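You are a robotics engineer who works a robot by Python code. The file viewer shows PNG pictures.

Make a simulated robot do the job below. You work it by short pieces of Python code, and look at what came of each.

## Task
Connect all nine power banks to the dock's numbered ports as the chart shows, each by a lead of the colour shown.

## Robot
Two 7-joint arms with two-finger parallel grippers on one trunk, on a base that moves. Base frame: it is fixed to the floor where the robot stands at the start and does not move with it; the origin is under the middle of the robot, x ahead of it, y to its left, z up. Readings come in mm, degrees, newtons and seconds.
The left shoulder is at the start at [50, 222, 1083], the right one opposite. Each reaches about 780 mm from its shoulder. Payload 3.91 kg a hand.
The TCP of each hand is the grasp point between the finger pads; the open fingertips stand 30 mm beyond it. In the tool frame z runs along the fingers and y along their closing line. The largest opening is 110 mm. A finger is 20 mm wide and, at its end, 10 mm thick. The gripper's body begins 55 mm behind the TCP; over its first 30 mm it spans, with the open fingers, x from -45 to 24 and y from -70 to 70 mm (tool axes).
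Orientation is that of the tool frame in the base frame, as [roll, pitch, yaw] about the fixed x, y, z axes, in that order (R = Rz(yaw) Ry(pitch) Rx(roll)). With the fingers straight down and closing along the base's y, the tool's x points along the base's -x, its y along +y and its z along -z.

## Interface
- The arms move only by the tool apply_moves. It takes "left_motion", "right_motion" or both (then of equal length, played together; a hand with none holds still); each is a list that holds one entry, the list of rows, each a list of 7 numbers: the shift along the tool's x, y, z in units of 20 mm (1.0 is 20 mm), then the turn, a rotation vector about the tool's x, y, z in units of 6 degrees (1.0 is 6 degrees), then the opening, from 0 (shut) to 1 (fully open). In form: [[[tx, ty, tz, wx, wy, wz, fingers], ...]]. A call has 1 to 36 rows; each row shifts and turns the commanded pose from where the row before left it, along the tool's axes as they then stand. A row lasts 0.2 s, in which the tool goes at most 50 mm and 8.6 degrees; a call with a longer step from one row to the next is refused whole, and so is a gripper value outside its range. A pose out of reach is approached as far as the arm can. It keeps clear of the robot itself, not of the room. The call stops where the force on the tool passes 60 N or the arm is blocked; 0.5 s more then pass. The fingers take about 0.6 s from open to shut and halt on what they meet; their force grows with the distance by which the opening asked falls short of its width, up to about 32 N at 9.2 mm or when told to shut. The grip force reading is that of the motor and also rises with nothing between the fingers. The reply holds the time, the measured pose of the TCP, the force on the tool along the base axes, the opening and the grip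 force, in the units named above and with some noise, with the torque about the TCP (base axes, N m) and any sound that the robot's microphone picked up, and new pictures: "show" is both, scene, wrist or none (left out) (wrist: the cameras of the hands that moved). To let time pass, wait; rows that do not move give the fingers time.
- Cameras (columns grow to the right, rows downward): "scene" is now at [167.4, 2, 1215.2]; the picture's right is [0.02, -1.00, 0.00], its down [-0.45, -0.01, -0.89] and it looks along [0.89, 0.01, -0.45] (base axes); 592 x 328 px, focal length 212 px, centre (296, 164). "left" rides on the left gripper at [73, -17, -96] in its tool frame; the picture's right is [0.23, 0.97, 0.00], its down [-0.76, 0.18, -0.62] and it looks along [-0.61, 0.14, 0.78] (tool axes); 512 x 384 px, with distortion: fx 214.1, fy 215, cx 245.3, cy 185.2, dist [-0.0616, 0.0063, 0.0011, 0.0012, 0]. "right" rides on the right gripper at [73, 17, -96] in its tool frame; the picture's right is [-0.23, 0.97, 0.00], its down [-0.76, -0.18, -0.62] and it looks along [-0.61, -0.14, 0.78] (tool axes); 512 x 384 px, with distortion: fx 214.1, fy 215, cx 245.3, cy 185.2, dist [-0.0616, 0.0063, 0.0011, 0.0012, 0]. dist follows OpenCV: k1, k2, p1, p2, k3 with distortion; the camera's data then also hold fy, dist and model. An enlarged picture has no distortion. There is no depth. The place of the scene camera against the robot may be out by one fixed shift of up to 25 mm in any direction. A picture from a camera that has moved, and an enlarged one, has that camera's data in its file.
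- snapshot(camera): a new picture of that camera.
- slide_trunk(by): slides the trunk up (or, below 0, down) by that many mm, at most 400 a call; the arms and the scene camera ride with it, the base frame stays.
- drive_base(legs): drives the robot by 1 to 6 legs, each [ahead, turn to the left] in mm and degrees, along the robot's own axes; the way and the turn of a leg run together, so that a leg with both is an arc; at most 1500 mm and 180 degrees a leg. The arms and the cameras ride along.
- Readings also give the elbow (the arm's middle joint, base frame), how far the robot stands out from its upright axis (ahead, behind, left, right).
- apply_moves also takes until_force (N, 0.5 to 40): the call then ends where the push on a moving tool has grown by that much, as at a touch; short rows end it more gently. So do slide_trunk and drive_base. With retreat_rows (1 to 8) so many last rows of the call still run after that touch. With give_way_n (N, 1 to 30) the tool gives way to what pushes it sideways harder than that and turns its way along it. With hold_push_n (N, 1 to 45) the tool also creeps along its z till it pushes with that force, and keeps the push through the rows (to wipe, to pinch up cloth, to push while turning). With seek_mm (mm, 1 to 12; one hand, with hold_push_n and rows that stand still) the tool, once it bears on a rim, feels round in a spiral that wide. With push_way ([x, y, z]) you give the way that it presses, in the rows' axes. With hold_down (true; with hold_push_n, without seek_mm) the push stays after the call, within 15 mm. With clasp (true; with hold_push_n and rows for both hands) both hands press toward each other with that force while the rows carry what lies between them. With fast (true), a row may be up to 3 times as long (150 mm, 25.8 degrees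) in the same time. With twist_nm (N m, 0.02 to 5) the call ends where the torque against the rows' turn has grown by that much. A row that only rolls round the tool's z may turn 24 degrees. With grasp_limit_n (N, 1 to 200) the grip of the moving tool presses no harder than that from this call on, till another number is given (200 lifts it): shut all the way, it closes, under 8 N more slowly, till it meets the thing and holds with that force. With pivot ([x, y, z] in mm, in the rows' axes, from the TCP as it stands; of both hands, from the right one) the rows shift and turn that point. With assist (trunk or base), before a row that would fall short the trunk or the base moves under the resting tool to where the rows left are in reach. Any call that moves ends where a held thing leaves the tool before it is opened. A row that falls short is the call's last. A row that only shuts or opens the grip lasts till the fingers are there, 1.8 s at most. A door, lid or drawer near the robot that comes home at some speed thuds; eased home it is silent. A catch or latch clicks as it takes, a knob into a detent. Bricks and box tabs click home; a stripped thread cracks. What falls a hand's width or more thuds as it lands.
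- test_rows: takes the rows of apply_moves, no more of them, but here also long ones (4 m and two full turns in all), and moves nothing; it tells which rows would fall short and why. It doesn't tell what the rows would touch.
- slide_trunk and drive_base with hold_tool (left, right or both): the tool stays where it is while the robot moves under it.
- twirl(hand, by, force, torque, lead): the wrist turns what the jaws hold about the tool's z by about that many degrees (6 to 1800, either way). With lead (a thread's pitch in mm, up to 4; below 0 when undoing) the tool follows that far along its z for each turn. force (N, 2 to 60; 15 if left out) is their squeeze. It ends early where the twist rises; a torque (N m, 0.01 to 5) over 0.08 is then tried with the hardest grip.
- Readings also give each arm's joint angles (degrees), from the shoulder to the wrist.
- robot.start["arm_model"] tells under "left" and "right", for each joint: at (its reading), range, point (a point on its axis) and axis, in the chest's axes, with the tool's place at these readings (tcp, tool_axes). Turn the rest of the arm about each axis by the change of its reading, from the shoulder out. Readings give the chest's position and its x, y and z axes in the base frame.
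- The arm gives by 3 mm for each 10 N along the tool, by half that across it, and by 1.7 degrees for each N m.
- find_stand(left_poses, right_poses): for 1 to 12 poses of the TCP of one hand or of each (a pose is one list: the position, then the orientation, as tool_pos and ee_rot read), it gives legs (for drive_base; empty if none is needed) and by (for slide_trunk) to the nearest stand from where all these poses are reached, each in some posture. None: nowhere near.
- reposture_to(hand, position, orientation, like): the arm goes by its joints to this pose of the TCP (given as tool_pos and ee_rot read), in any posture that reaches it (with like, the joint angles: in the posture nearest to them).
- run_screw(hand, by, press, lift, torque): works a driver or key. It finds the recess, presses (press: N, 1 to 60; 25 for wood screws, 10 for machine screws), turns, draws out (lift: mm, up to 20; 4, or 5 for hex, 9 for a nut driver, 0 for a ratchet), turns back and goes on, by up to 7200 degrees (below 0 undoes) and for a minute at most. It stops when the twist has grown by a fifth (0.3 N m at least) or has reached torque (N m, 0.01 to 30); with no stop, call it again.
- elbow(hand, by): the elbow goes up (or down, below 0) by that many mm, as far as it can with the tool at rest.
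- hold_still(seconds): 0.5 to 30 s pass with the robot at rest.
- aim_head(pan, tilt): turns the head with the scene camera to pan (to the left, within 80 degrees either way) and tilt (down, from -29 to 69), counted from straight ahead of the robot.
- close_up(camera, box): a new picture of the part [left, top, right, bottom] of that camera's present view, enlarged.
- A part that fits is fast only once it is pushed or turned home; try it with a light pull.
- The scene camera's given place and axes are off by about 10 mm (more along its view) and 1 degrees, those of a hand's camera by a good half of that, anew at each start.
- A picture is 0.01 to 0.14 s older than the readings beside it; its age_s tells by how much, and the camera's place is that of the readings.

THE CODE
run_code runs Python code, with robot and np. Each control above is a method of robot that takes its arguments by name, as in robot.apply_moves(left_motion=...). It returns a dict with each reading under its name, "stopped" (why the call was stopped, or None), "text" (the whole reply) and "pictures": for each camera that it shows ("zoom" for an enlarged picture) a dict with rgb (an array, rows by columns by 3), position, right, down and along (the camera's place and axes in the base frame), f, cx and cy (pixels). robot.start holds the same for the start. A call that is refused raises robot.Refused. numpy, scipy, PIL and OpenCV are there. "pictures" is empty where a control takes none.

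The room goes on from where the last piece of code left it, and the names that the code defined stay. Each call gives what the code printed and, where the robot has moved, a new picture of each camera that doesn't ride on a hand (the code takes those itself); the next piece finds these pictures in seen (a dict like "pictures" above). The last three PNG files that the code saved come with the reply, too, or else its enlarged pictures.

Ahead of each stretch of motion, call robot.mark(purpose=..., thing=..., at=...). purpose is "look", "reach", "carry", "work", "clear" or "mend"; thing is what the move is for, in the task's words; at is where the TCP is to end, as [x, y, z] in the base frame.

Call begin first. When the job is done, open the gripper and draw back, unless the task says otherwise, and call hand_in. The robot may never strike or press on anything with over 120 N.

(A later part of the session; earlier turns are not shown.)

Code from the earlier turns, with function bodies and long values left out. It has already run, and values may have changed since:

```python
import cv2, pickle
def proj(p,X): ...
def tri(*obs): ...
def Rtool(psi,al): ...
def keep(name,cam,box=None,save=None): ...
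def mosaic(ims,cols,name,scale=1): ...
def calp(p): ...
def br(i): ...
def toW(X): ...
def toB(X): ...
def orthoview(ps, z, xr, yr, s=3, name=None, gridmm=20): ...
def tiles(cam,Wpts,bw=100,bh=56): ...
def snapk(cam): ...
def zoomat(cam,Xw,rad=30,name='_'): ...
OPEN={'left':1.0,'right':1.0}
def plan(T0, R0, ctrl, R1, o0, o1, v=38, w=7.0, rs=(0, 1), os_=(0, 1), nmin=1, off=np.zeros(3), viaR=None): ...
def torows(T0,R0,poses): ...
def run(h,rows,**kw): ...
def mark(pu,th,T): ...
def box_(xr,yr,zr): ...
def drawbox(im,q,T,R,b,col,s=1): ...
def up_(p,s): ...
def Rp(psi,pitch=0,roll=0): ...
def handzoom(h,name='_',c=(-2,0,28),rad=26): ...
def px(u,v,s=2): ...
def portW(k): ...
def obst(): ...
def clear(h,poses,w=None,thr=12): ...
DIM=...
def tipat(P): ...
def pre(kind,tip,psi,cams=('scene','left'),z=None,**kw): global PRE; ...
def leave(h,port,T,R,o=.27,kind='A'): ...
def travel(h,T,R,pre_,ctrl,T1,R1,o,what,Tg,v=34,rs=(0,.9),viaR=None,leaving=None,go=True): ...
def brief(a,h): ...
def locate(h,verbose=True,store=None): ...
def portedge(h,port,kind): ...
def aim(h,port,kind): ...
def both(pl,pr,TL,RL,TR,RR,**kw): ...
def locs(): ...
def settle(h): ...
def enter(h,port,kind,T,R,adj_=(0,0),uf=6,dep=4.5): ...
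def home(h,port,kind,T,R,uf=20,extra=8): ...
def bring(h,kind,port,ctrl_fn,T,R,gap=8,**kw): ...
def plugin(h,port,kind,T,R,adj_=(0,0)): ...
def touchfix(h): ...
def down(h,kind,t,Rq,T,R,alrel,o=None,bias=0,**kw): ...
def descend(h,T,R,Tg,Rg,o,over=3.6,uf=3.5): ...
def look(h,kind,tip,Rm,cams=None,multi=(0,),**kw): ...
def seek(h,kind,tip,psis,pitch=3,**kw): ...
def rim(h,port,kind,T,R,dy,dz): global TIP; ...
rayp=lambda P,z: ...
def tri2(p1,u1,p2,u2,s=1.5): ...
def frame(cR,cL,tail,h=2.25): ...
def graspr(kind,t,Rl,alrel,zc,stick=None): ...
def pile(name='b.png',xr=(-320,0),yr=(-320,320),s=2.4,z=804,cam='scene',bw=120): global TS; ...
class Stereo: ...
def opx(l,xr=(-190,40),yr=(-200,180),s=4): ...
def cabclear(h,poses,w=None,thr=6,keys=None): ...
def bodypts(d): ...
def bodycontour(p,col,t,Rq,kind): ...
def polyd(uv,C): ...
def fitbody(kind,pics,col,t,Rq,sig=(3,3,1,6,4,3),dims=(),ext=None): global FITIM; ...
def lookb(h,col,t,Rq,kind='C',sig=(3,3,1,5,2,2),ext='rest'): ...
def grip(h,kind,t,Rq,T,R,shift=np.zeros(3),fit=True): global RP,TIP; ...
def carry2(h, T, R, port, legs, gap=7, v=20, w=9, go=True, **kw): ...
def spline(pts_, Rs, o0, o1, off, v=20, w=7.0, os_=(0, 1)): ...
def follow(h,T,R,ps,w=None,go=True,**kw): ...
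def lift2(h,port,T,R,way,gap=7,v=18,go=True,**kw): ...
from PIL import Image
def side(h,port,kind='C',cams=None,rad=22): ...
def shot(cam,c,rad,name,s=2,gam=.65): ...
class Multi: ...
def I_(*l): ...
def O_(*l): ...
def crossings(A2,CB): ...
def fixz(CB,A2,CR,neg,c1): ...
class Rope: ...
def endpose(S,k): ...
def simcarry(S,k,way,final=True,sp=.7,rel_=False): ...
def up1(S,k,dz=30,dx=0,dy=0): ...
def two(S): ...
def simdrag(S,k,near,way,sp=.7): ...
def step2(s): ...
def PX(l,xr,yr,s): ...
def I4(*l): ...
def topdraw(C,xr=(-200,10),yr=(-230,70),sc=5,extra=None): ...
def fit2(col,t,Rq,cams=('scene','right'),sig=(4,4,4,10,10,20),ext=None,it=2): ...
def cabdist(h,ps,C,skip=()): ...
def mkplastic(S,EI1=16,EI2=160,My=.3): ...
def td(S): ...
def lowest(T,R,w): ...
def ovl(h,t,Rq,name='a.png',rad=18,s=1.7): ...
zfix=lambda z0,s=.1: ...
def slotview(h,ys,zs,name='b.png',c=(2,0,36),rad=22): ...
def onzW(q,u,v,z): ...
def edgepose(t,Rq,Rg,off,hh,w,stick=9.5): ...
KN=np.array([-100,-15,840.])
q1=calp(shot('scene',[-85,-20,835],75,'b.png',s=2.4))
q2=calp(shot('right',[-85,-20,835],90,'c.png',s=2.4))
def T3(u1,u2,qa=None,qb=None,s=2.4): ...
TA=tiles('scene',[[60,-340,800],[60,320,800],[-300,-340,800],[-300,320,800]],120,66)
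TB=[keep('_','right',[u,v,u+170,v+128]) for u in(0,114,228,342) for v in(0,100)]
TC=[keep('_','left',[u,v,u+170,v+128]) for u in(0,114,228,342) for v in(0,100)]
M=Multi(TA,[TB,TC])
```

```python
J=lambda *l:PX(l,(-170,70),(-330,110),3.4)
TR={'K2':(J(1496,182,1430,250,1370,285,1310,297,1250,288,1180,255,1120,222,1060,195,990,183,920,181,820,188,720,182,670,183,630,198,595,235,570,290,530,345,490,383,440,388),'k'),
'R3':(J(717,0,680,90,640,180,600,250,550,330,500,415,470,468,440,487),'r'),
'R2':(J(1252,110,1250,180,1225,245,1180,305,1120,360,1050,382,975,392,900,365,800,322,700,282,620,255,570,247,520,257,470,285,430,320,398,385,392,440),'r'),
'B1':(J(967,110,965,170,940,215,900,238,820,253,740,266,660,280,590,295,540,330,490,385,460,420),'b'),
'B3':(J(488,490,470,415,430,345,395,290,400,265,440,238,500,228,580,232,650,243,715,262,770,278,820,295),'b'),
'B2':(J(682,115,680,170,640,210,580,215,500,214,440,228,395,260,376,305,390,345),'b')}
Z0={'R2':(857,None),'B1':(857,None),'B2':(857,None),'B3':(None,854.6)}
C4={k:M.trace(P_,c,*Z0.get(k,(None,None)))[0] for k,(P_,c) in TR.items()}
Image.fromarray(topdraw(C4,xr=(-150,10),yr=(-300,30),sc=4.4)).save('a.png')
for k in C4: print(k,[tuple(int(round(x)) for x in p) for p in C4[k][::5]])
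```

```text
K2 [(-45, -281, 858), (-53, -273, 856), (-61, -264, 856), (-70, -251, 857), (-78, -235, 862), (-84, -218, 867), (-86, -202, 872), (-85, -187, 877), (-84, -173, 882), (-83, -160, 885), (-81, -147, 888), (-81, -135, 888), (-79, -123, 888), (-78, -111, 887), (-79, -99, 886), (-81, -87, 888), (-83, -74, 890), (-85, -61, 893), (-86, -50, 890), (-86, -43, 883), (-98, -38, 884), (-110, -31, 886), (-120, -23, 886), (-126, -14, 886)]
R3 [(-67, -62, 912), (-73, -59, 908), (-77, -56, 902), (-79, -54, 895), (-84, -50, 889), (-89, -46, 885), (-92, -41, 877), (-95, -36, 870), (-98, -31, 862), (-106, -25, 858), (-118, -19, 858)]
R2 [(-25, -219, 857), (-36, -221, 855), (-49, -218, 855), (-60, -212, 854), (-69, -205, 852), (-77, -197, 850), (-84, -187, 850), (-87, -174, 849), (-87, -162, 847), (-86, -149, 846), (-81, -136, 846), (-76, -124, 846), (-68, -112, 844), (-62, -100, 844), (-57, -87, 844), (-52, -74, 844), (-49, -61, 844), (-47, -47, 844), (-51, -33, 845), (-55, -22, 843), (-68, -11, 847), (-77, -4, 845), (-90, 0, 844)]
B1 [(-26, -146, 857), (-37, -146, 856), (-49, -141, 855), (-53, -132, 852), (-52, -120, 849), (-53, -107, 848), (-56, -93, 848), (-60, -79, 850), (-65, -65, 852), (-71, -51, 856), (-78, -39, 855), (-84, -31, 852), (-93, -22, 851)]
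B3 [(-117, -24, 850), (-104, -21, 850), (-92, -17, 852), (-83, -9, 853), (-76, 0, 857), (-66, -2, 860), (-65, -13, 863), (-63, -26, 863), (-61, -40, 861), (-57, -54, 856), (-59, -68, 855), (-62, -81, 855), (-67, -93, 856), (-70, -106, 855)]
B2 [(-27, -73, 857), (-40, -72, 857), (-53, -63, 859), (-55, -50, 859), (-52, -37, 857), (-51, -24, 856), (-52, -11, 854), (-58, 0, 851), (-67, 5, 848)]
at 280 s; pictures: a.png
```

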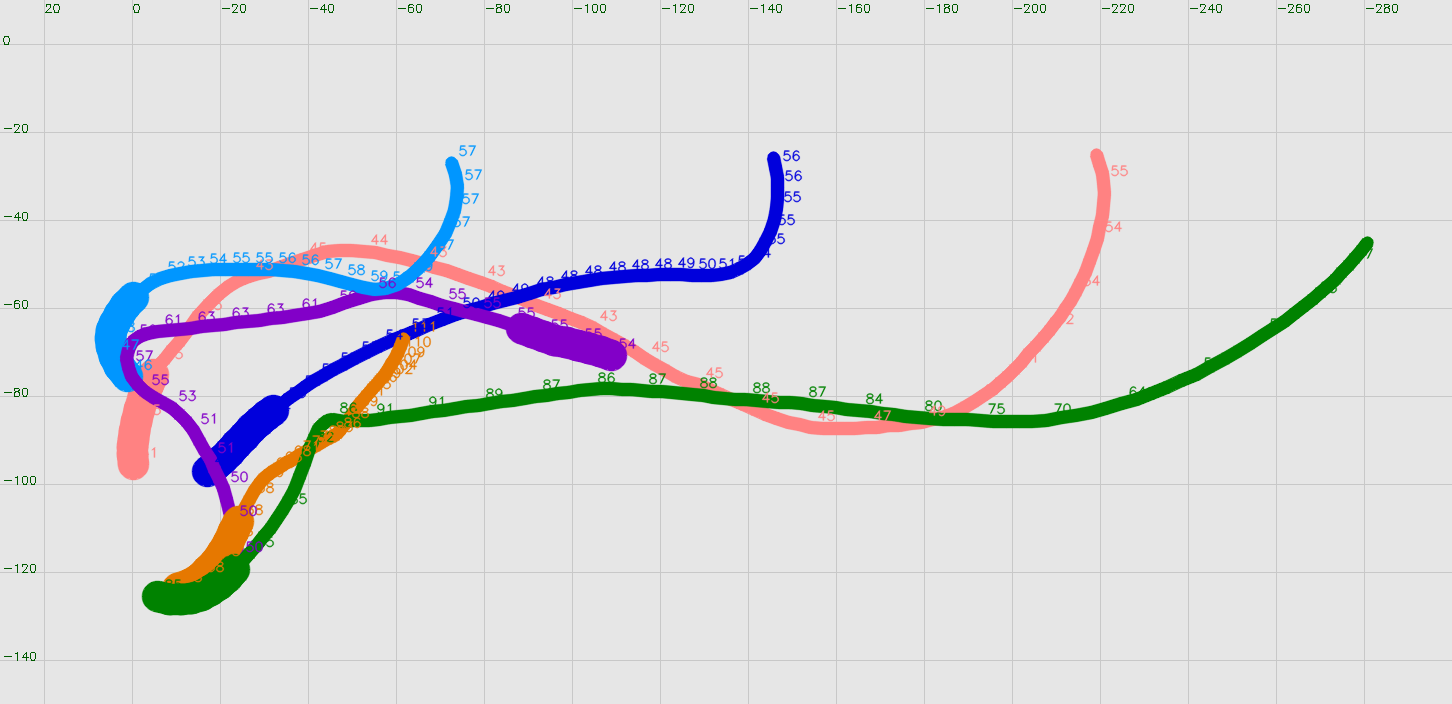

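```python
print(obst());print([j['range'] for j in robot.start['arm_model']['right']['joints']] if 'joints' in robot.start['arm_model']['right'] else robot.start['arm_model']['right'])
h='right';T,R=locate(h,False)
tB=np.array([-71.1,-109.2,854.6])
for al in(15,25,35,45):
    Rg=Rp(-107,0,48)@Rtool(0,al);Tg,_=graspr('C',tB,Rp(-107,0,48),al,-5.5,9);tip_=Rg.T@(tB-Tg)
    Ri=Rp(0,0,90)@Rtool(0,al);Ti=portW('J')+[6.7,0,0]-Ri@tip_
    print('al',al,'TIP',tip_);clear(h,[(Tg,Rg,.13),(Ti,Ri,.05)],thr=30)
    T1=T+[-60,-30,20];ps=[(T1,R,.2),(Tg-Rg[:,2]*50,Rg,.13),(Tg,Rg,.13),(Tg+[-30,-100,10],Rp(-90,0,55)@Rtool(0,al),0),(Ti+[-50,0,-20],Rp(-40,0,75)@Rtool(0,al),0),(Ti,Ri,0)]
    print(robot.test_rows(right_motion=[torows(T,R,ps)])['text'][:600])
```

```text
{'dock': ([0, -335, 790], [130, 335, np.float64(996.9778939325972)]), 'banks': ([-16, -318, np.float64(933.3300727819176)], [0, 318, np.float64(956.3300727819176)]), 'table': ([-320, -335, 700], [0, 335, 799]), 'wall': ([140, -900, 0], [200, 900, 2000]), 'p8': (array([ -26.  , -223.67,  855.98]), array([  -0.  , -207.67,  863.98])), 'p6': (array([-26.  , -79.89, 855.98]), array([ -0.  , -63.89, 863.98])), 'p7': (array([ -26.  , -151.78,  855.98]), array([   0.  , -135.78,  863.98])), 'p9': (array([ -26.  , -295.56,  855.98]), array([   0.  , -279.56,  863.98])), 'p3': (array([-26.  , 135.78, 855.98]), array([  0.  , 151.78, 863.98])), 'p5': (array([-26.  ,  -8.  , 855.98]), array([  0.  ,   8.  , 863.98])), 'p1': (array([-26.  , 279.56, 855.98]), array([ -0.  , 295.56, 863.98])), 'p2': (array([-26.  , 207.67, 855.98]), array([  0.  , 223.67, 863.98])), 'p4': (array([-26.  ,  63.89, 855.98]), array([  0.  ,  79.89, 863.98])), 'C': (array([-38.02, 138.78, 941.83]), array([-16.02, 148.78, 947.83])), 'F': (array([-38.02, -76.89, 941.83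]), array([-16.02, -66.89, 947.83]))}
{'at': [122.76, 37.32, -83.9, 88.72, -62.31, 115.16, -120.91], 'range': [[-66.0, 170.0], [-23.0, 147.0], [-147.0, 147.0], [2.0, 144.0], [-164.0, 164.0], [-115.0, 115.0], [-172.0, 172.0]], 'point': [[50.0, -157.8, 0.0], [50.0, -222.2, 0.0], [109.7, -276.4, 38.4], [258.0, -386.9, 136.4], [314.0, -327.7, 184.0], [404.9, -175.6, 267.2], [404.9, -175.6, 212.2]], 'axis': [[0.0, -1.0, 0.0], [0.5411, 0.0, -0.841], [0.6688, -0.6063, 0.4303], [-0.5922, -0.0845, 0.8013], [0.4644, 0.7769, 0.4251], [-0.8583, 0.5132, -0.0003], [0.0003, -0.0002, -1.0]], 'slides': [False, False, False, False, False, False, False], 'tcp': [405.0, -175.6, 77.2], 'tool_axes': [[-1.0, -0.0006, -0.0003], [-0.0006, 1.0, -0.0002], [0.0003, -0.0002, -1.0]]}
al 15 TIP [-18.78   0.    32.02]
clearance {('fing', 'p6'): (23.0, 0), ('fing', 'dock'): (18.3, 1), ('fing', 'banks'): (2.3, 1)} of 2
right hand would fall short: row 5, 6 (row 5: joint 3, 5 at its end (1 is at the shoulder); short by 131.0 mm and 48.0 degrees; the last pose is in reach with the trunk moved by -50.0 mm; with assist the robot looks for a place from which the rows are in reach)
al 25 TIP [-16.91  -0.    36.48]
clearance {('cam', 'banks'): (27.9, 0), ('fing', 'p6'): (23.7, 0), ('fing', 'dock'): (18.3, 1), ('fing', 'banks'): (2.3, 1)} of 2
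right hand would fall short: row 5, 6 (row 5: joint 3, 5 at its end (1 is at the shoulder); short by 115.0 mm and 42.0 degrees; another posture of the arm reaches the last pose; with assist the robot looks for a place from which the rows are in reach)
al 35 TIP [-13.95  -0.    40.05]
clearance {('cam', 'dock'): (22.9, 0), ('cam', 'banks'): (20.5, 0), ('cam', 'p4'): (26.9, 0), ('fing', 'p6'): (24.7, 0), ('fing', 'dock'): (18.3, 1), ('fing', 'banks'): (2.3, 1)} of 2
right hand would fall short: row 5, 6 (row 5: joint 3, 5 at its end (1 is at the shoulder); short by 100.0 mm and 36.0 degrees; another posture of the arm reaches the last pose; with assist the robot looks for a place from which the rows are in reach)
al 45 TIP [-10.25  -0.    42.47]
clearance {('body', 'banks'): (23.2, 0), ('cam', 'dock'): (3.7, 0), ('cam', 'banks'): (19.7, 0), ('cam', 'p4'): (4.4, 0), ('fing', 'p6'): (26.1, 0), ('fing', 'dock'): (18.3, 1), ('fing', 'banks'): (2.3, 1)} of 2
right hand would fall short: row 5, 6 (row 5: joint 3, 5 at its end (1 is at the shoulder); short by 84.0 mm and 30.0 degrees; another posture of the arm reaches the last pose; with assist the robot looks for a place from which the rows are in reach)
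at 280 s; pictures: scene, 2484_zoom.png, 2485_zoom.png, 2486_zoom.png
```

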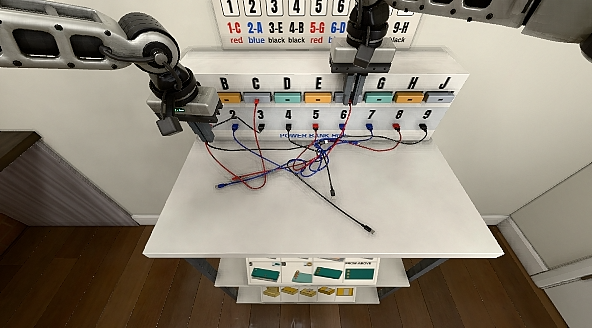

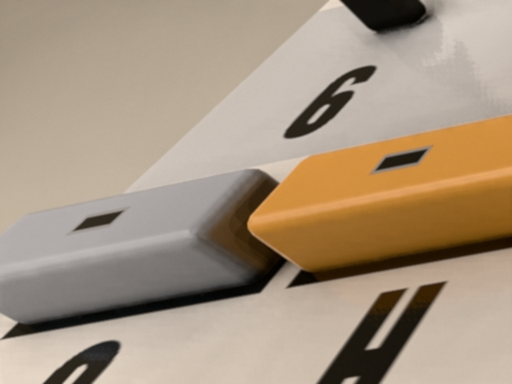

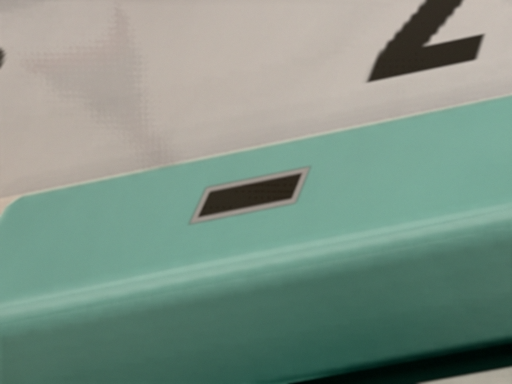

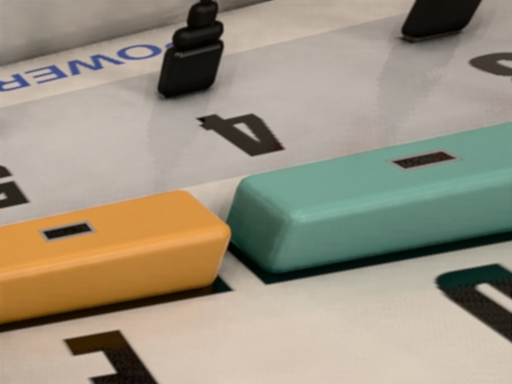

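```python
C4['K2c']=M.trace(J(436,388,450,440,465,520,475,620,483,740,487,800),'k')[0]
C4['B3l']=M.trace(J(488,490,470,560,420,615,370,637,330,625,317,590,340,545,400,480),'b')[0]
C4['B2l']=M.trace(J(395,320,415,390,425,460,418,550,380,640,320,688,275,696,243,670,248,620),'b')[0]
for k in('K2c','B3l','B2l'): print(k,[tuple(int(round(x)) for x in p) for p in C4[k][::5]])
h='right';T,R=locate(h,False)
Rl=Rp(-107,0,55);Tg,Rg=graspr('C',tB,Rl,5,-3.5,9)
Tpre=Tg+Rg@[0,-8,-30]
pre_=leave(h,'F',T,R,o=.2,kind='C')
Ts,Rs,o0=pre_[-1]
ps2=plan(Ts,Rs,[Ts+[-25,-5,25],Tg+Rg@[0,-8,-120]+[0,-25,70],Tg+Rg@[0,-10,-100],Tpre],Rg,o0,.13,v=30,rs=(0.05,.8),os_=(0,.7))
clear(h,ps2+[(Tg,Rg,.13)],thr=25);cabdist(h,ps2,C4);cabdist(h,[(Tg,Rg,.13)],C4)
print(robot.test_rows(right_motion=[torows(T,R,pre_+ps2)])['text'][:400])
for p_ in ps2: print(p_[0]+p_[1]@[0,0,30])
```

```text
K2c [(-87, -11, 847), (-98, -15, 844), (-112, -18, 844), (-126, -20, 844), (-140, -22, 844), (-154, -23, 844), (-168, -23, 844), (-182, -24, 844)]
B3l [(-100, -28, 832), (-115, -25, 832), (-127, -18, 832), (-136, -7, 832), (-141, 7, 832), (-133, 18, 832), (-119, 16, 832), (-108, 5, 832), (-98, -4, 832)]
B2l [(-75, 0, 852), (-80, -5, 845), (-84, -9, 834), (-91, -12, 827), (-103, -11, 825), (-118, -8, 825), (-131, -2, 825), (-142, 8, 825), (-150, 21, 825), (-149, 35, 825), (-136, 41, 826)]
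clearance {('fing', 'dock'): (23.7, 0), ('fing', 'banks'): (16.2, 0), ('fing', 'F'): (22.8, 0)} of 28
cables {('fing', 'K2'): (5.5, 26)}
cables {('fing', 'K2'): (1.6, 0), ('fing', 'R2'): (8.8, 0), ('fing', 'B1'): (5.3, 0), ('fing', 'B3'): (6.6, 0)}
every row is in reach
[-33.77 -72.12 970.1 ]
[-37.23 -72.19 972.4 ]
[-41.52 -71.94 974.47]
[-46.77 -71.55 976.1 ]
[-52.84 -71.03 977.18]
[-59.58 -70.41 977.65]
[-66.86 -69.73 977.43]
[-74.54 -69.01 976.45]
[-82.48 -68.27 974.63]
[-90.52 -67.56 971.88]
[-98.48 -66.87 968.09]
[-106.09  -66.24  963.16]
[-113.06  -65.69  957.01]
[-118.98  -65.27  949.62]
[-123.44  -65.07  941.11]
[-126.08  -65.18  931.78]
[-126.74  -65.69  922.1 ]
[-125.55  -66.66  912.6 ]
[-122.87  -68.05  903.68]
[-119.12  -69.81  895.59]
[-114.73  -71.82  888.46]
[-110.03  -73.66  882.14]
[-105.28  -75.14  876.59]
[-100.75  -76.7   872.05]
[-96.67 -78.21 868.43]
[-93.21 -79.58 865.66]
[-90.53 -80.7  863.68]
at 280 s; pictures: scene, 2493_zoom.png, 2494_zoom.png, 2495_zoom.png
```

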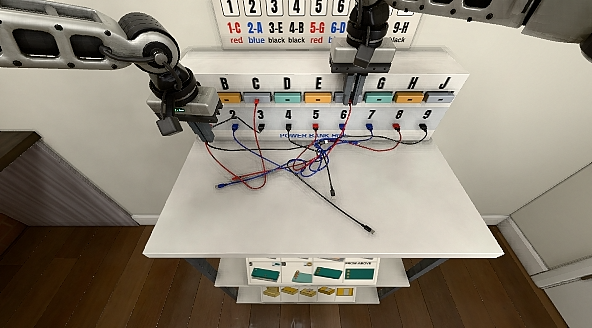

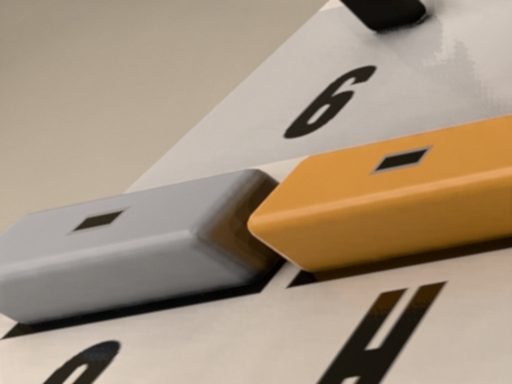

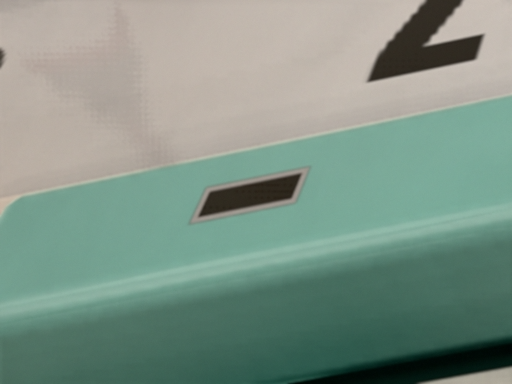

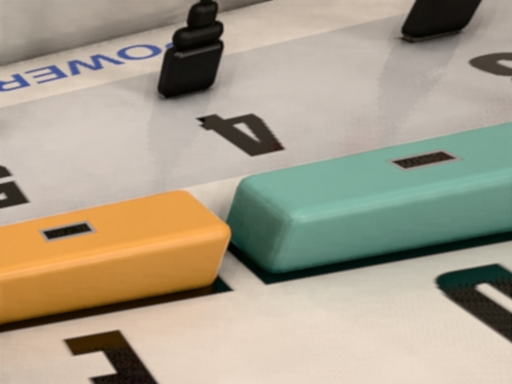

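```python
Tpre=Tg+Rg@[0,-9,-42]
a=travel(h,T,R,pre_,[Ts+[-25,-5,25],Tg+Rg@[0,-8,-120]+[0,-25,70],Tg+Rg@[0,-10,-100]],Tpre,Rg,.13,"port 7's blue lead, small plug",Tg,v=34,rs=(0.05,.85),leaving="port 8's red lead")
settle(h);locs();T,R=locate(h)
Image.fromarray(br(up_(snapk(h),2))).save('a.png')
q2=calp(shot(h,tB+[0,15,0],45,'b.png',s=2.4));q1=calp(shot('scene',[-70,-70,865],75,'c.png',s=2.4))
```

```text
clearance {} of 26
right t=281.5 TCP [-37.7 -73.5 998.9] psi 0.1 al 2.5 roll 0.2 F [-0.1 -0.3 -0.3] grip 22.4 0.0 q [96, 16, -95, 61, -85, 88, -135] | 
right t=286.9 TCP [-127.3  -67.4  886.9] psi -106.5 al 5.4 roll 54.7 F [-0.1  1.5 -0.8] grip 15.1 0.1 q [87, 15, -118, 107, -149, 96, 34] | 
scene corr [-0.03  0.13  0.04 -0.   -0.01  0.  ] 7
locate right [] corr [0. 0. 0. 0. 0. 0.] res 0.0 TCP [-127.1   -68.66  886.02]
at 287 s; pictures: scene, a.png, b.png, c.png
```

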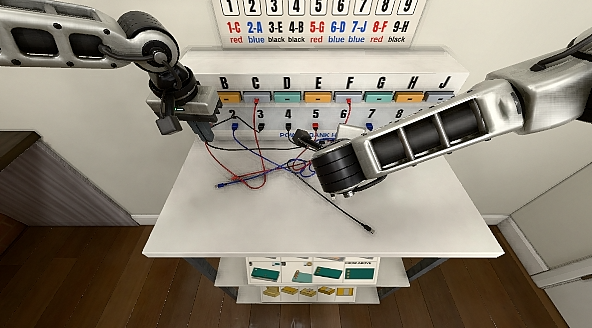

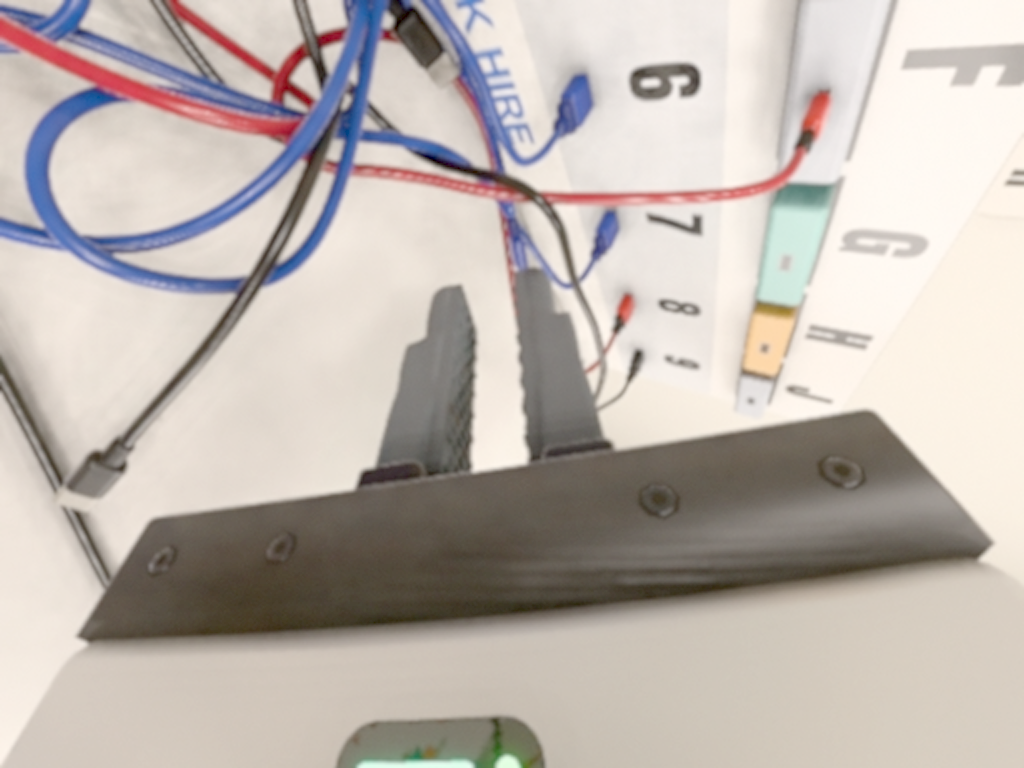

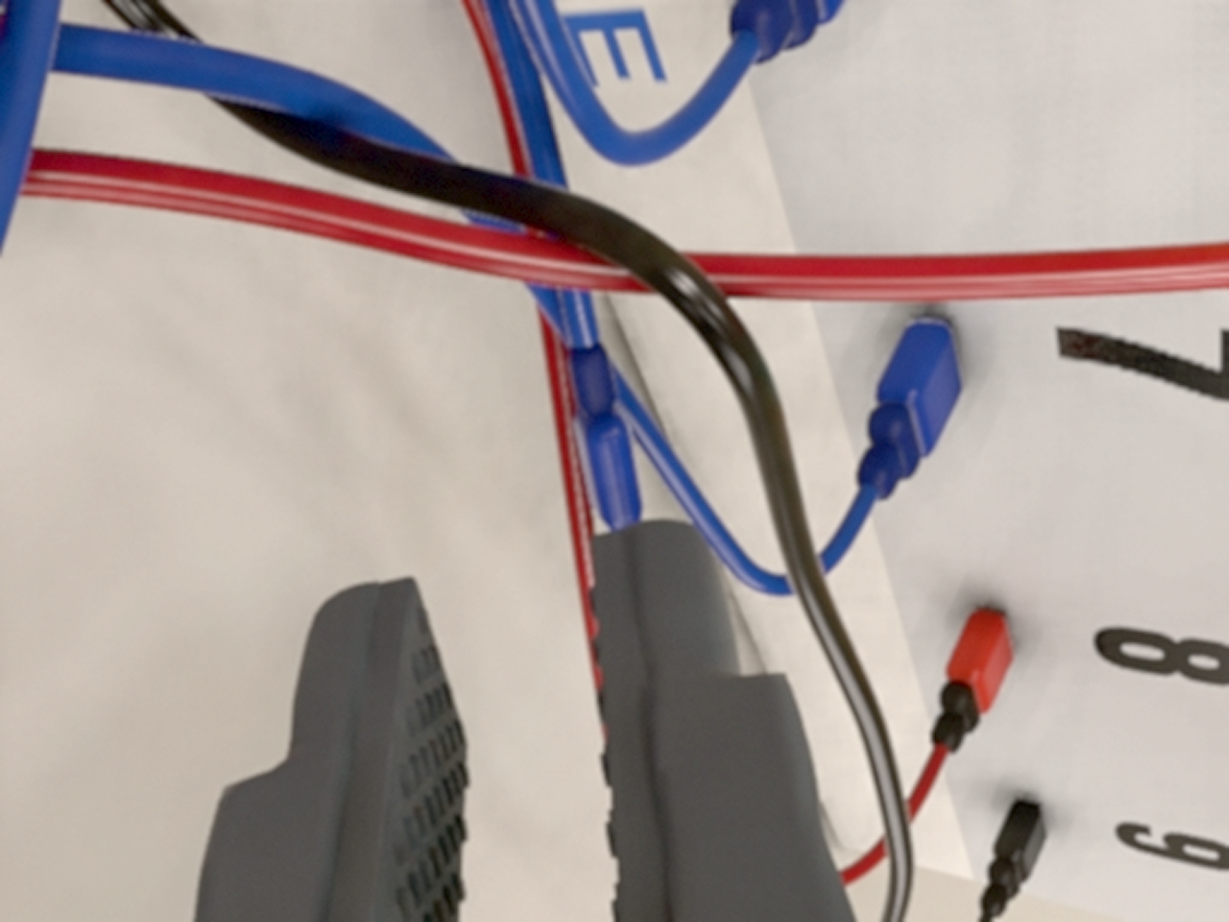

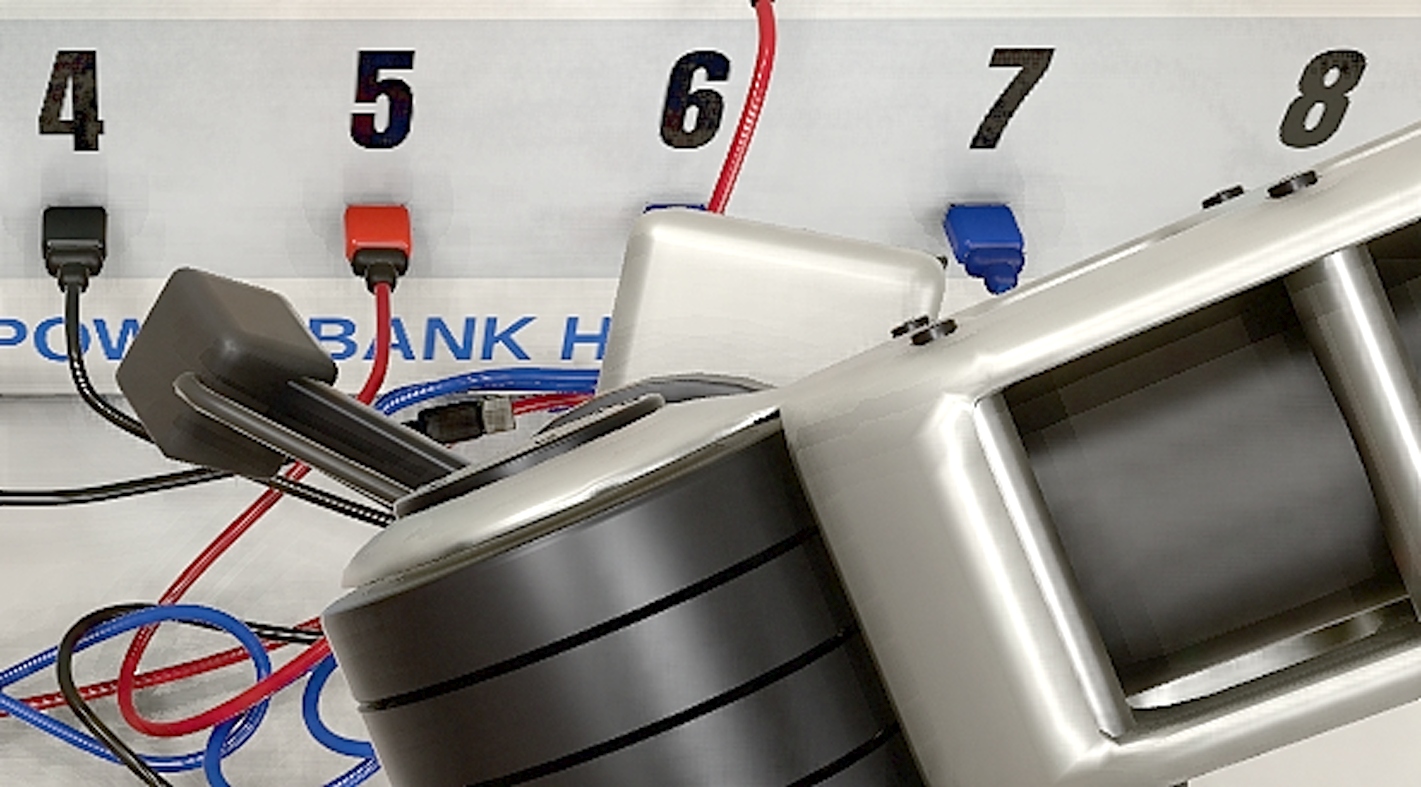

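```python
TD=[keep('_','right',[u,v,u+170,v+128]) for u in(0,114,228,342) for v in(0,100,170)]
p=zoomat(h,tB+[0,15,0],45);q=calp(p);im=br(up_(p,2.4));RB=Rp(-107,0,-48)
drawbox(im,q,tB,RB,box_((-6.7,0),(-4.15,4.15),(-1.25,1.25)),(0,255,0),2.4);drawbox(im,q,tB,RB,box_((-21.2,-6.7),(-4.55,4.55),(-2.9,2.9)),(0,255,255),2.4);drawbox(im,q,tB,RB,box_((-28.2,-21.2),(-2.3,2.3),(-2.3,2.3)),(255,255,0),2.4)
for k in('p7','p8','p9','p6'): drawbox(im,q,portW(k),np.eye(3),box_((-17,0),(-7.5,7.5),(-4,4)),(255,0,255),2.4)
for k in('K2','R3','R2','B1'):
    for u,v in proj(q,toB(C4[k]))*2.4: cv2.circle(im,(int(u),int(v)),2,(0,255,0),-1)
Image.fromarray(im).save('a.png')
print(R.T@(tB-T),R.T@(tB+RB@[-14,0,0]-T),DIM)
```

```text
[-16.07  12.09  73.23] [-2.13 12.18 72.  ] {'A': {'ml': 12, 'mw': 6, 'mh': 2.25, 'mr': 0.0, 'ol': 14, 'ow': 7.55, 'oh': 4.0, 'orr': 2.0, 'hx': 5.2, 'hy': 3.0, 'hs': 1.05}, 'C': {'ml': 6.7, 'mw': 4.15, 'mh': 1.25, 'mr': 1.1, 'ol': 14.5, 'ow': 4.55, 'oh': 2.9, 'orr': 2.0}}
at 287 s; pictures: a.png
```

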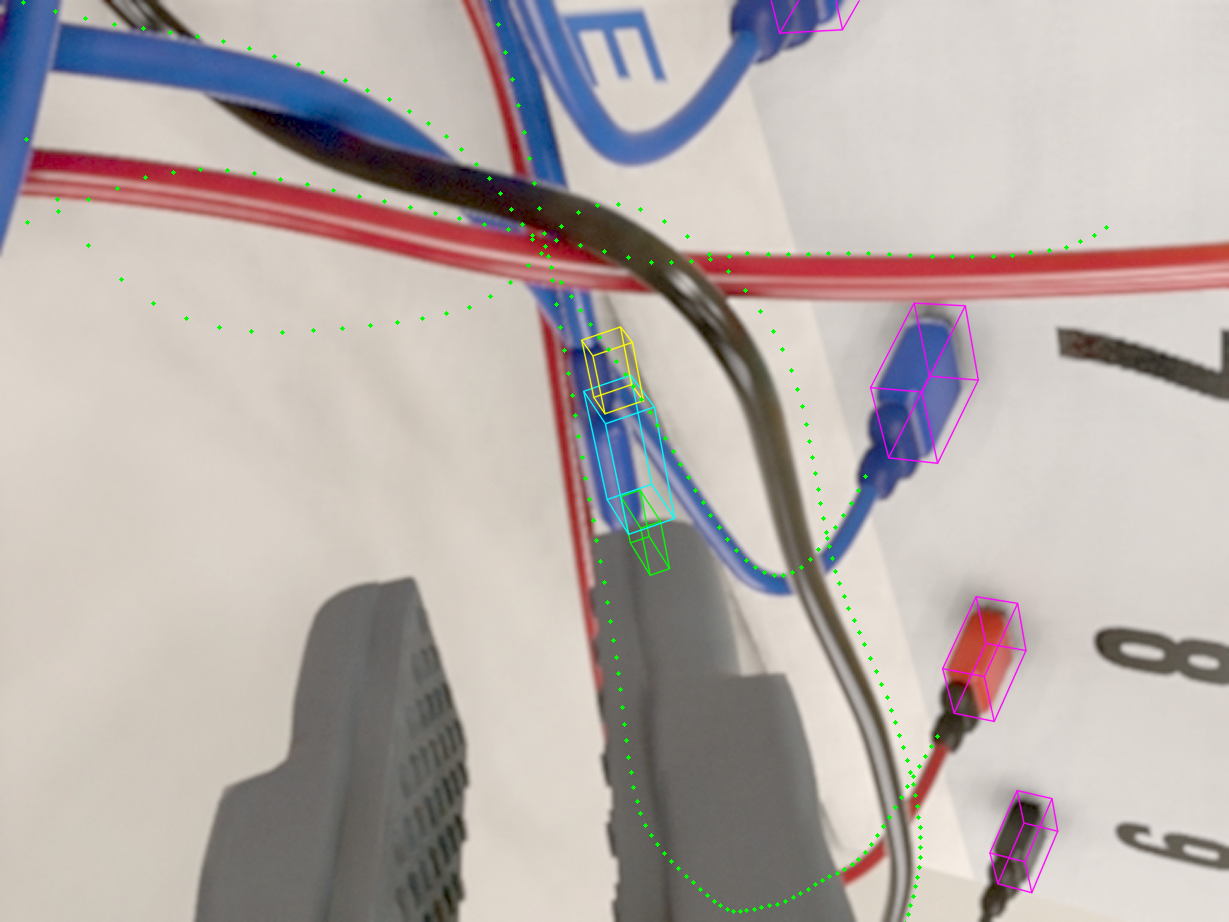

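```python
mark('reach',"port 7's blue lead, small plug",T+R@[1.5,10.1,45])
ps=[(T+R@np.array(d),R,OPEN[h]) for d in([.3,0,9],[.7,1,19],[1.1,2.8,28],[1.4,6,34],[1.5,9.3,37.5],[1.5,10.1,41],[1.5,10.1,45])]
a=run(h,torows(T,R,ps));settle(h);T,R=locate(h)
slotview(h,[-7.5,7.5],[30],name='b.png',c=(2,0,28),rad=26)
Image.fromarray(br(up_(snapk(h),2))).save('a.png')
```

```text
right t=288.9 TCP [-87.2 -83.1 870.5] psi -106.4 al 5.4 roll 54.7 F [ 0.1 -0.3  0.3] grip 15.1 0.1 q [86, 16, -120, 99, -150, 87, 32] | 
locate right [] corr [0. 0. 0. 0. 0. 0.] res 0.0 TCP [-87.06 -83.56 868.22]
at 289 s; pictures: scene, b.png, a.png
```

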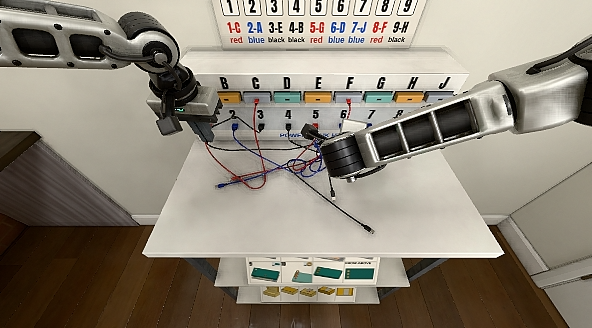

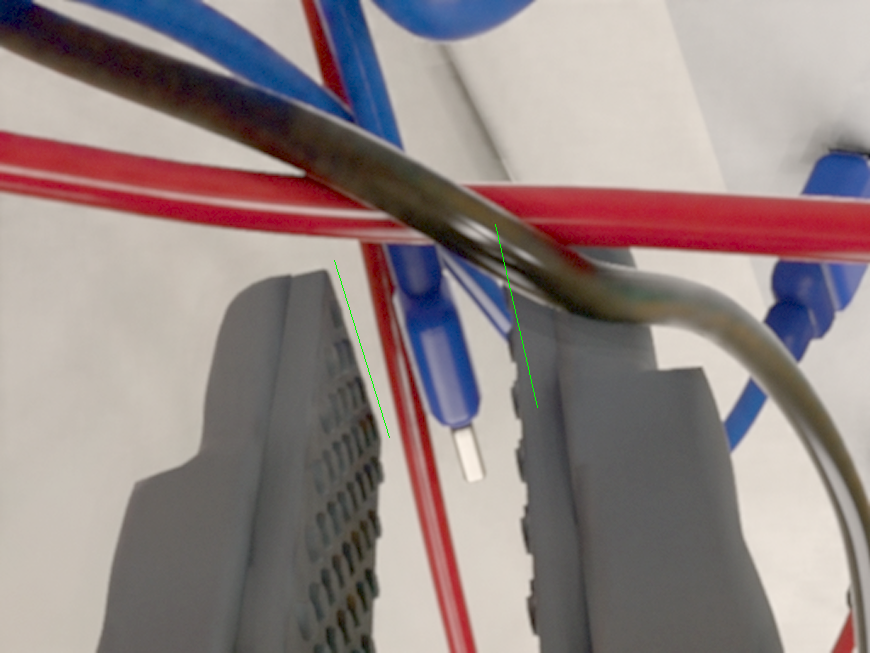

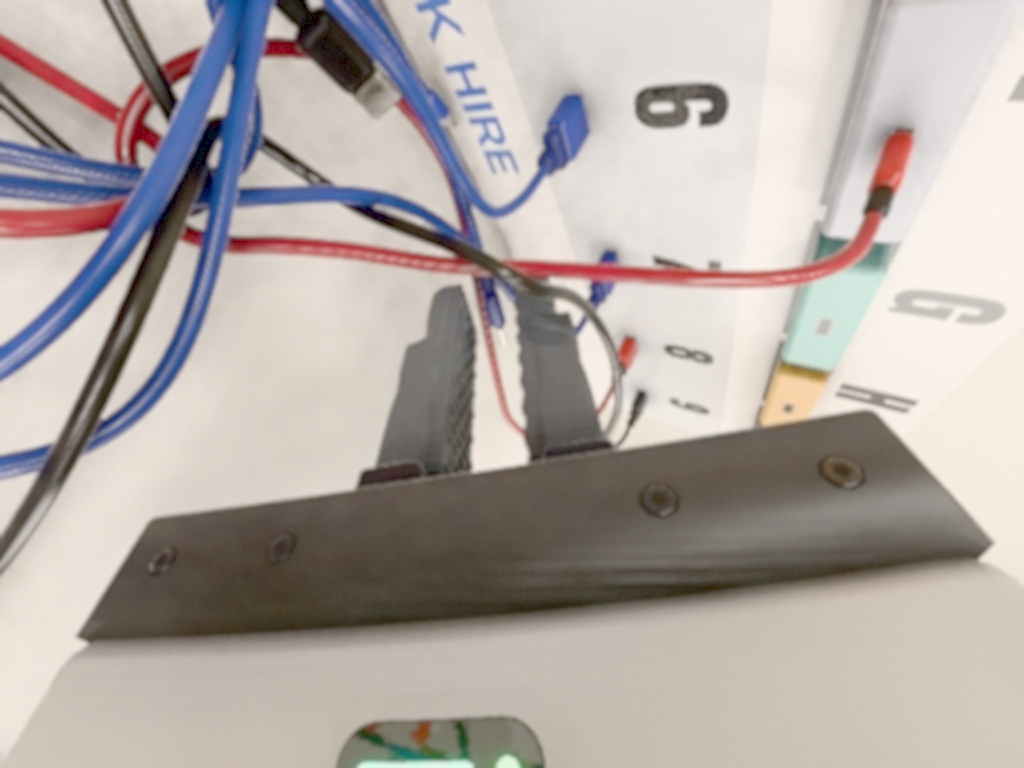

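```python
p=handzoom(h,c=(2,0,28),rad=26);q3=calp(p)
X,e=tri((q2,*px(601,414,2.4)),(q3,*px(420,297,1.7)));print(R.T@(toW(X)-T),e)
X,e=tri((q2,*px(622,527,2.4)),(q3,*px(460,425,1.7)));print(R.T@(toW(X)-T),e)
print(R.T@(tB-T),R.T@(tB+RB@[-21.2,0,0]-T))
for k in('R2','B1'): 
    Y=(C4[k]-T)@R;print(k,Y[np.abs(Y[:,0])<14].round(1))
```

```text
[-4.39 -1.93 45.07] [1.3, 1.3]
[-21.92  -2.08  47.26] [0.8, 0.8]
[-17.46   1.91  28.09] [ 3.66  2.05 26.22]
R2 [[-12.9  -4.2  37.4]
 [-10.2  -4.1  37.8]
 [ -7.5  -4.   38. ]
 [ -4.7  -3.8  38. ]
 [ -2.   -3.7  37.9]
 [  0.8  -3.5  37.7]
 [  3.5  -3.4  37.6]
 [  6.3  -3.2  37.8]
 [  9.   -3.1  37.7]
 [ 11.8  -3.   37.6]]
B1 [[-13.1   7.3  46.3]
 [-10.7   6.6  45.4]
 [ -8.3   6.   44.4]
 [ -6.    5.3  43.2]
 [ -3.6   4.6  42. ]
 [ -1.3   3.9  40.8]
 [  1.1   3.2  39.4]
 [  3.4   2.6  37.9]
 [  5.7   1.9  36.2]
 [  8.    1.2  34.6]
 [ 10.3   0.6  32.9]
 [ 12.6  -0.1  31.4]]
at 289 s; pictures: 2542_zoom.png
```

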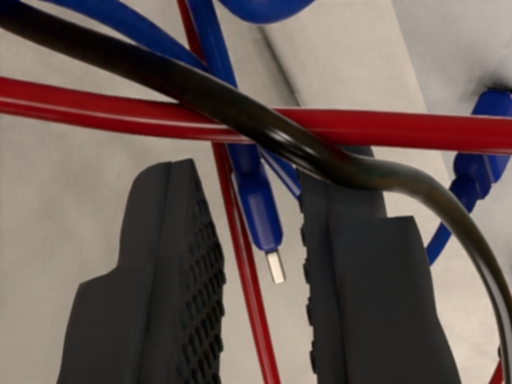

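```python
p=handzoom(h,c=(-5,0,30),rad=17);q=calp(p);out=[]
cam=np.array([73,17,-96.])
for k_ in(1.0,1.12):
    im=br(up_(p,1.7));tt=T+R@(cam+(np.array([-18.5,0.0,28])-cam)*k_)
    drawbox(im,q,tt,RB,box_((-6.7,0),(-4.15,4.15),(-1.25,1.25)),(0,255,0),1.7);drawbox(im,q,tt,RB,box_((-21.2,-6.7),(-4.55,4.55),(-2.9,2.9)),(0,255,255),1.7);drawbox(im,q,tt,RB,box_((-28.2,-21.2),(-2.3,2.3),(-2.3,2.3)),(255,255,0),1.7)
    out.append(im[:,200:700])
mosaic([br(up_(p,1.7))[:,200:700]]+out,3,'a.png')
shot('left',[-65,-60,855],60,'b.png',s=2)
```

```text
at 289 s; pictures: a.png, b.png
```

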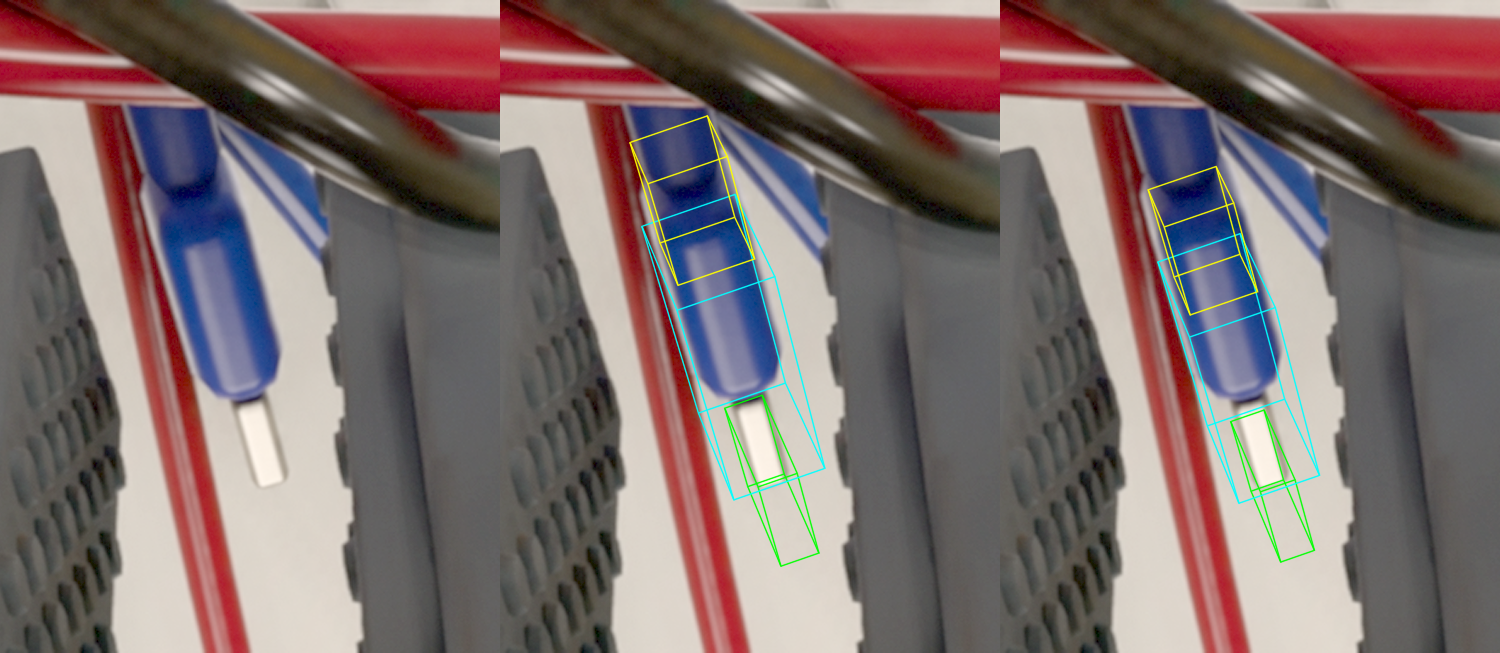

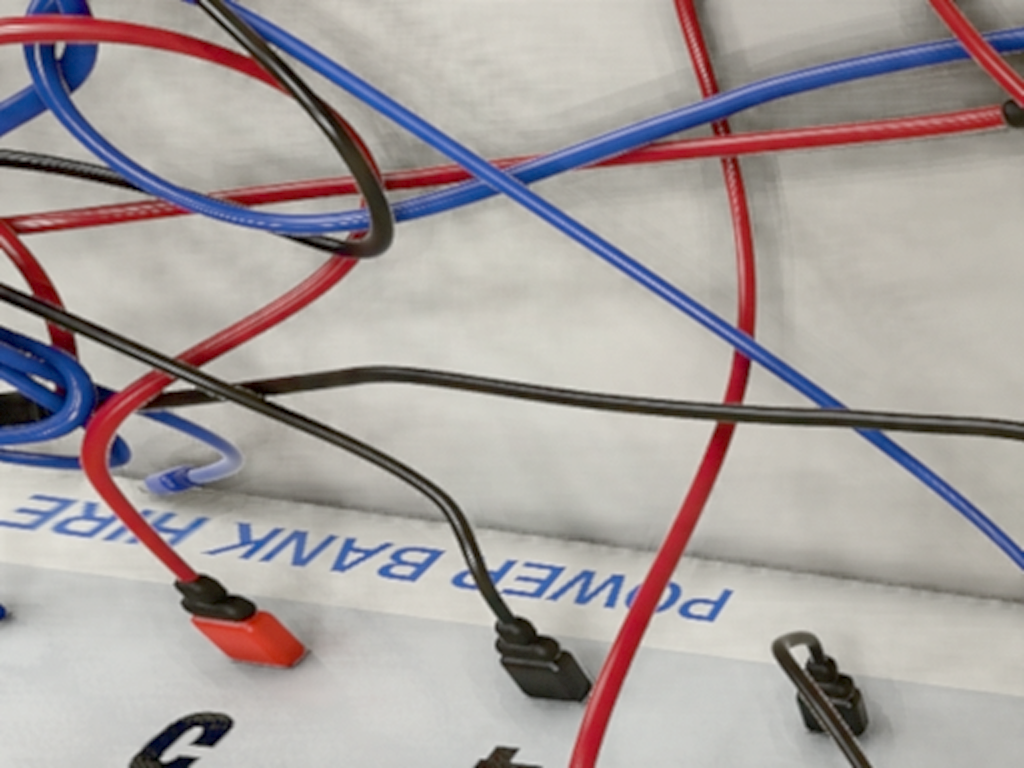

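```python
p=handzoom(h,c=(25,0,30),rad=60);q=calp(p);im=br(up_(p,2.6))
for k in('K2','R3','R2','B1','B3','B2'):
    for u,v in proj(q,toB(C4[k]))*2.6: cv2.circle(im,(int(u),int(v)),2,(0,255,0) if k[0]!='B' else (255,255,0),-1)
for k in('p7','p8','p9','p6'): drawbox(im,q,portW(k),np.eye(3),box_((-17,0),(-7.5,7.5),(-4,4)),(255,0,255),2.6)
tK=np.array([-64.4,-27.4,856.9]);RK=Rp(-83,-10,30)
for tt,RR_ in((tB,RB),(tK,RK)):
    drawbox(im,q,tt,RR_,box_((-6.7,0),(-4.15,4.15),(-1.25,1.25)),(0,255,0),2.6);drawbox(im,q,tt,RR_,box_((-21.2,-6.7),(-4.55,4.55),(-2.9,2.9)),(0,255,255),2.6)
Image.fromarray(im).save('a.png')
```

```text
at 289 s; pictures: a.png
```

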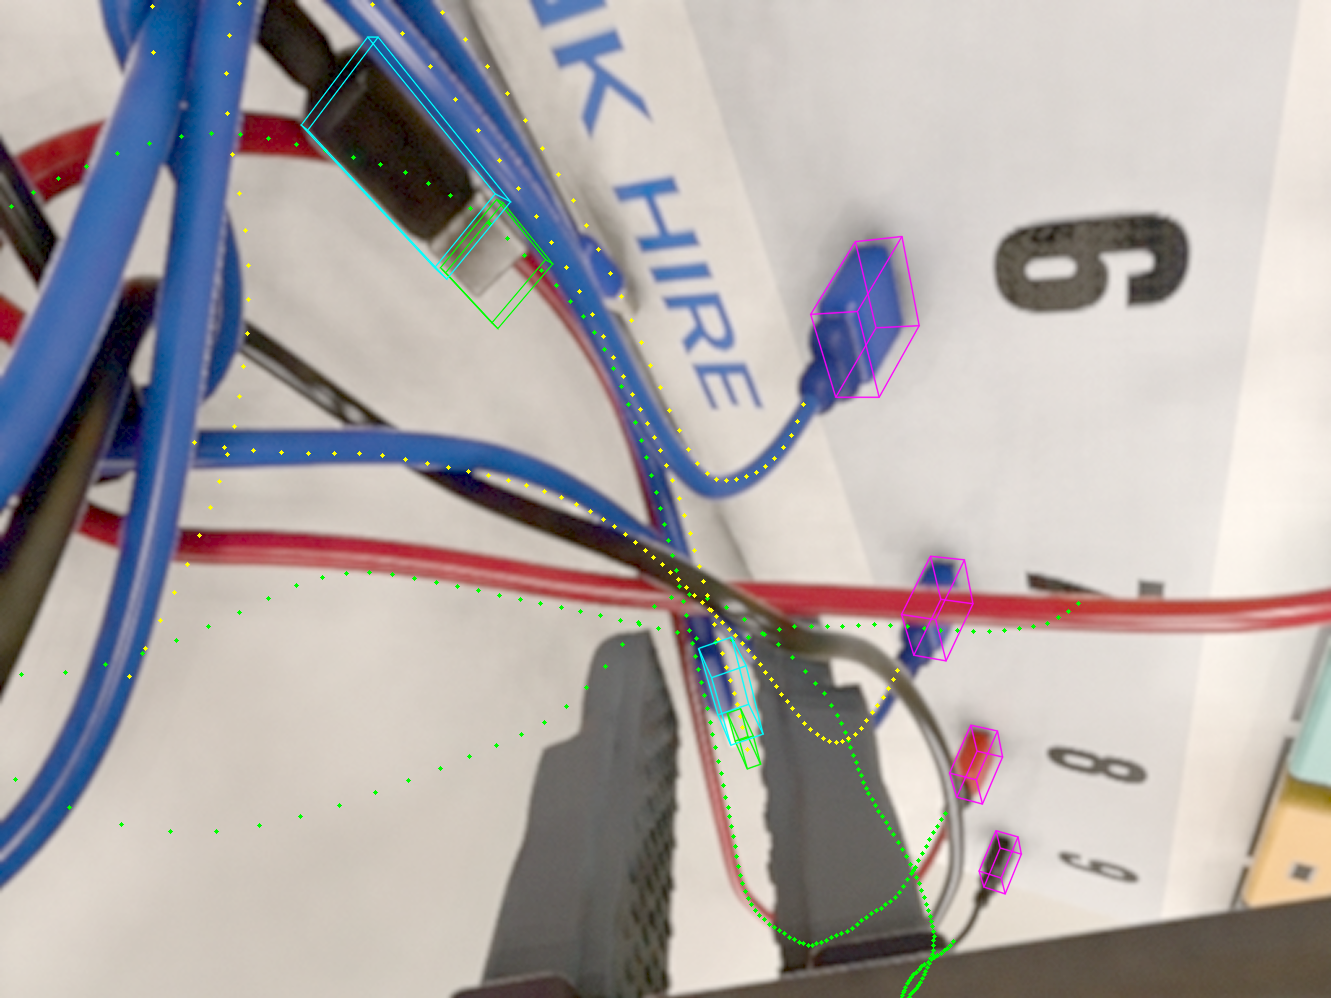

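```python
THING="port 7's blue lead"
a=run(h,torows(T,R,[(T+R@[0,0,2],R,OPEN[h]*.8),(T+R@[0,0,2],R,0)]));settle(h);T,R=locate(h)
slotview(h,[-2.5,2.5],[30],name='b.png',c=(2,0,28),rad=26)
```

```text
right t=289.6 TCP [-84.3 -84.4 867.4] psi -106.4 al 5.4 roll 54.7 F [-0.8  0.2 -0.7] grip 4.5 31.9 q [86, 16, -120, 98, -150, 87, 31] | 
locate right [] corr [0. 0. 0. 0. 0. 0.] res 0.0 TCP [-85.81 -83.04 868.16]
at 290 s; pictures: scene, b.png
```

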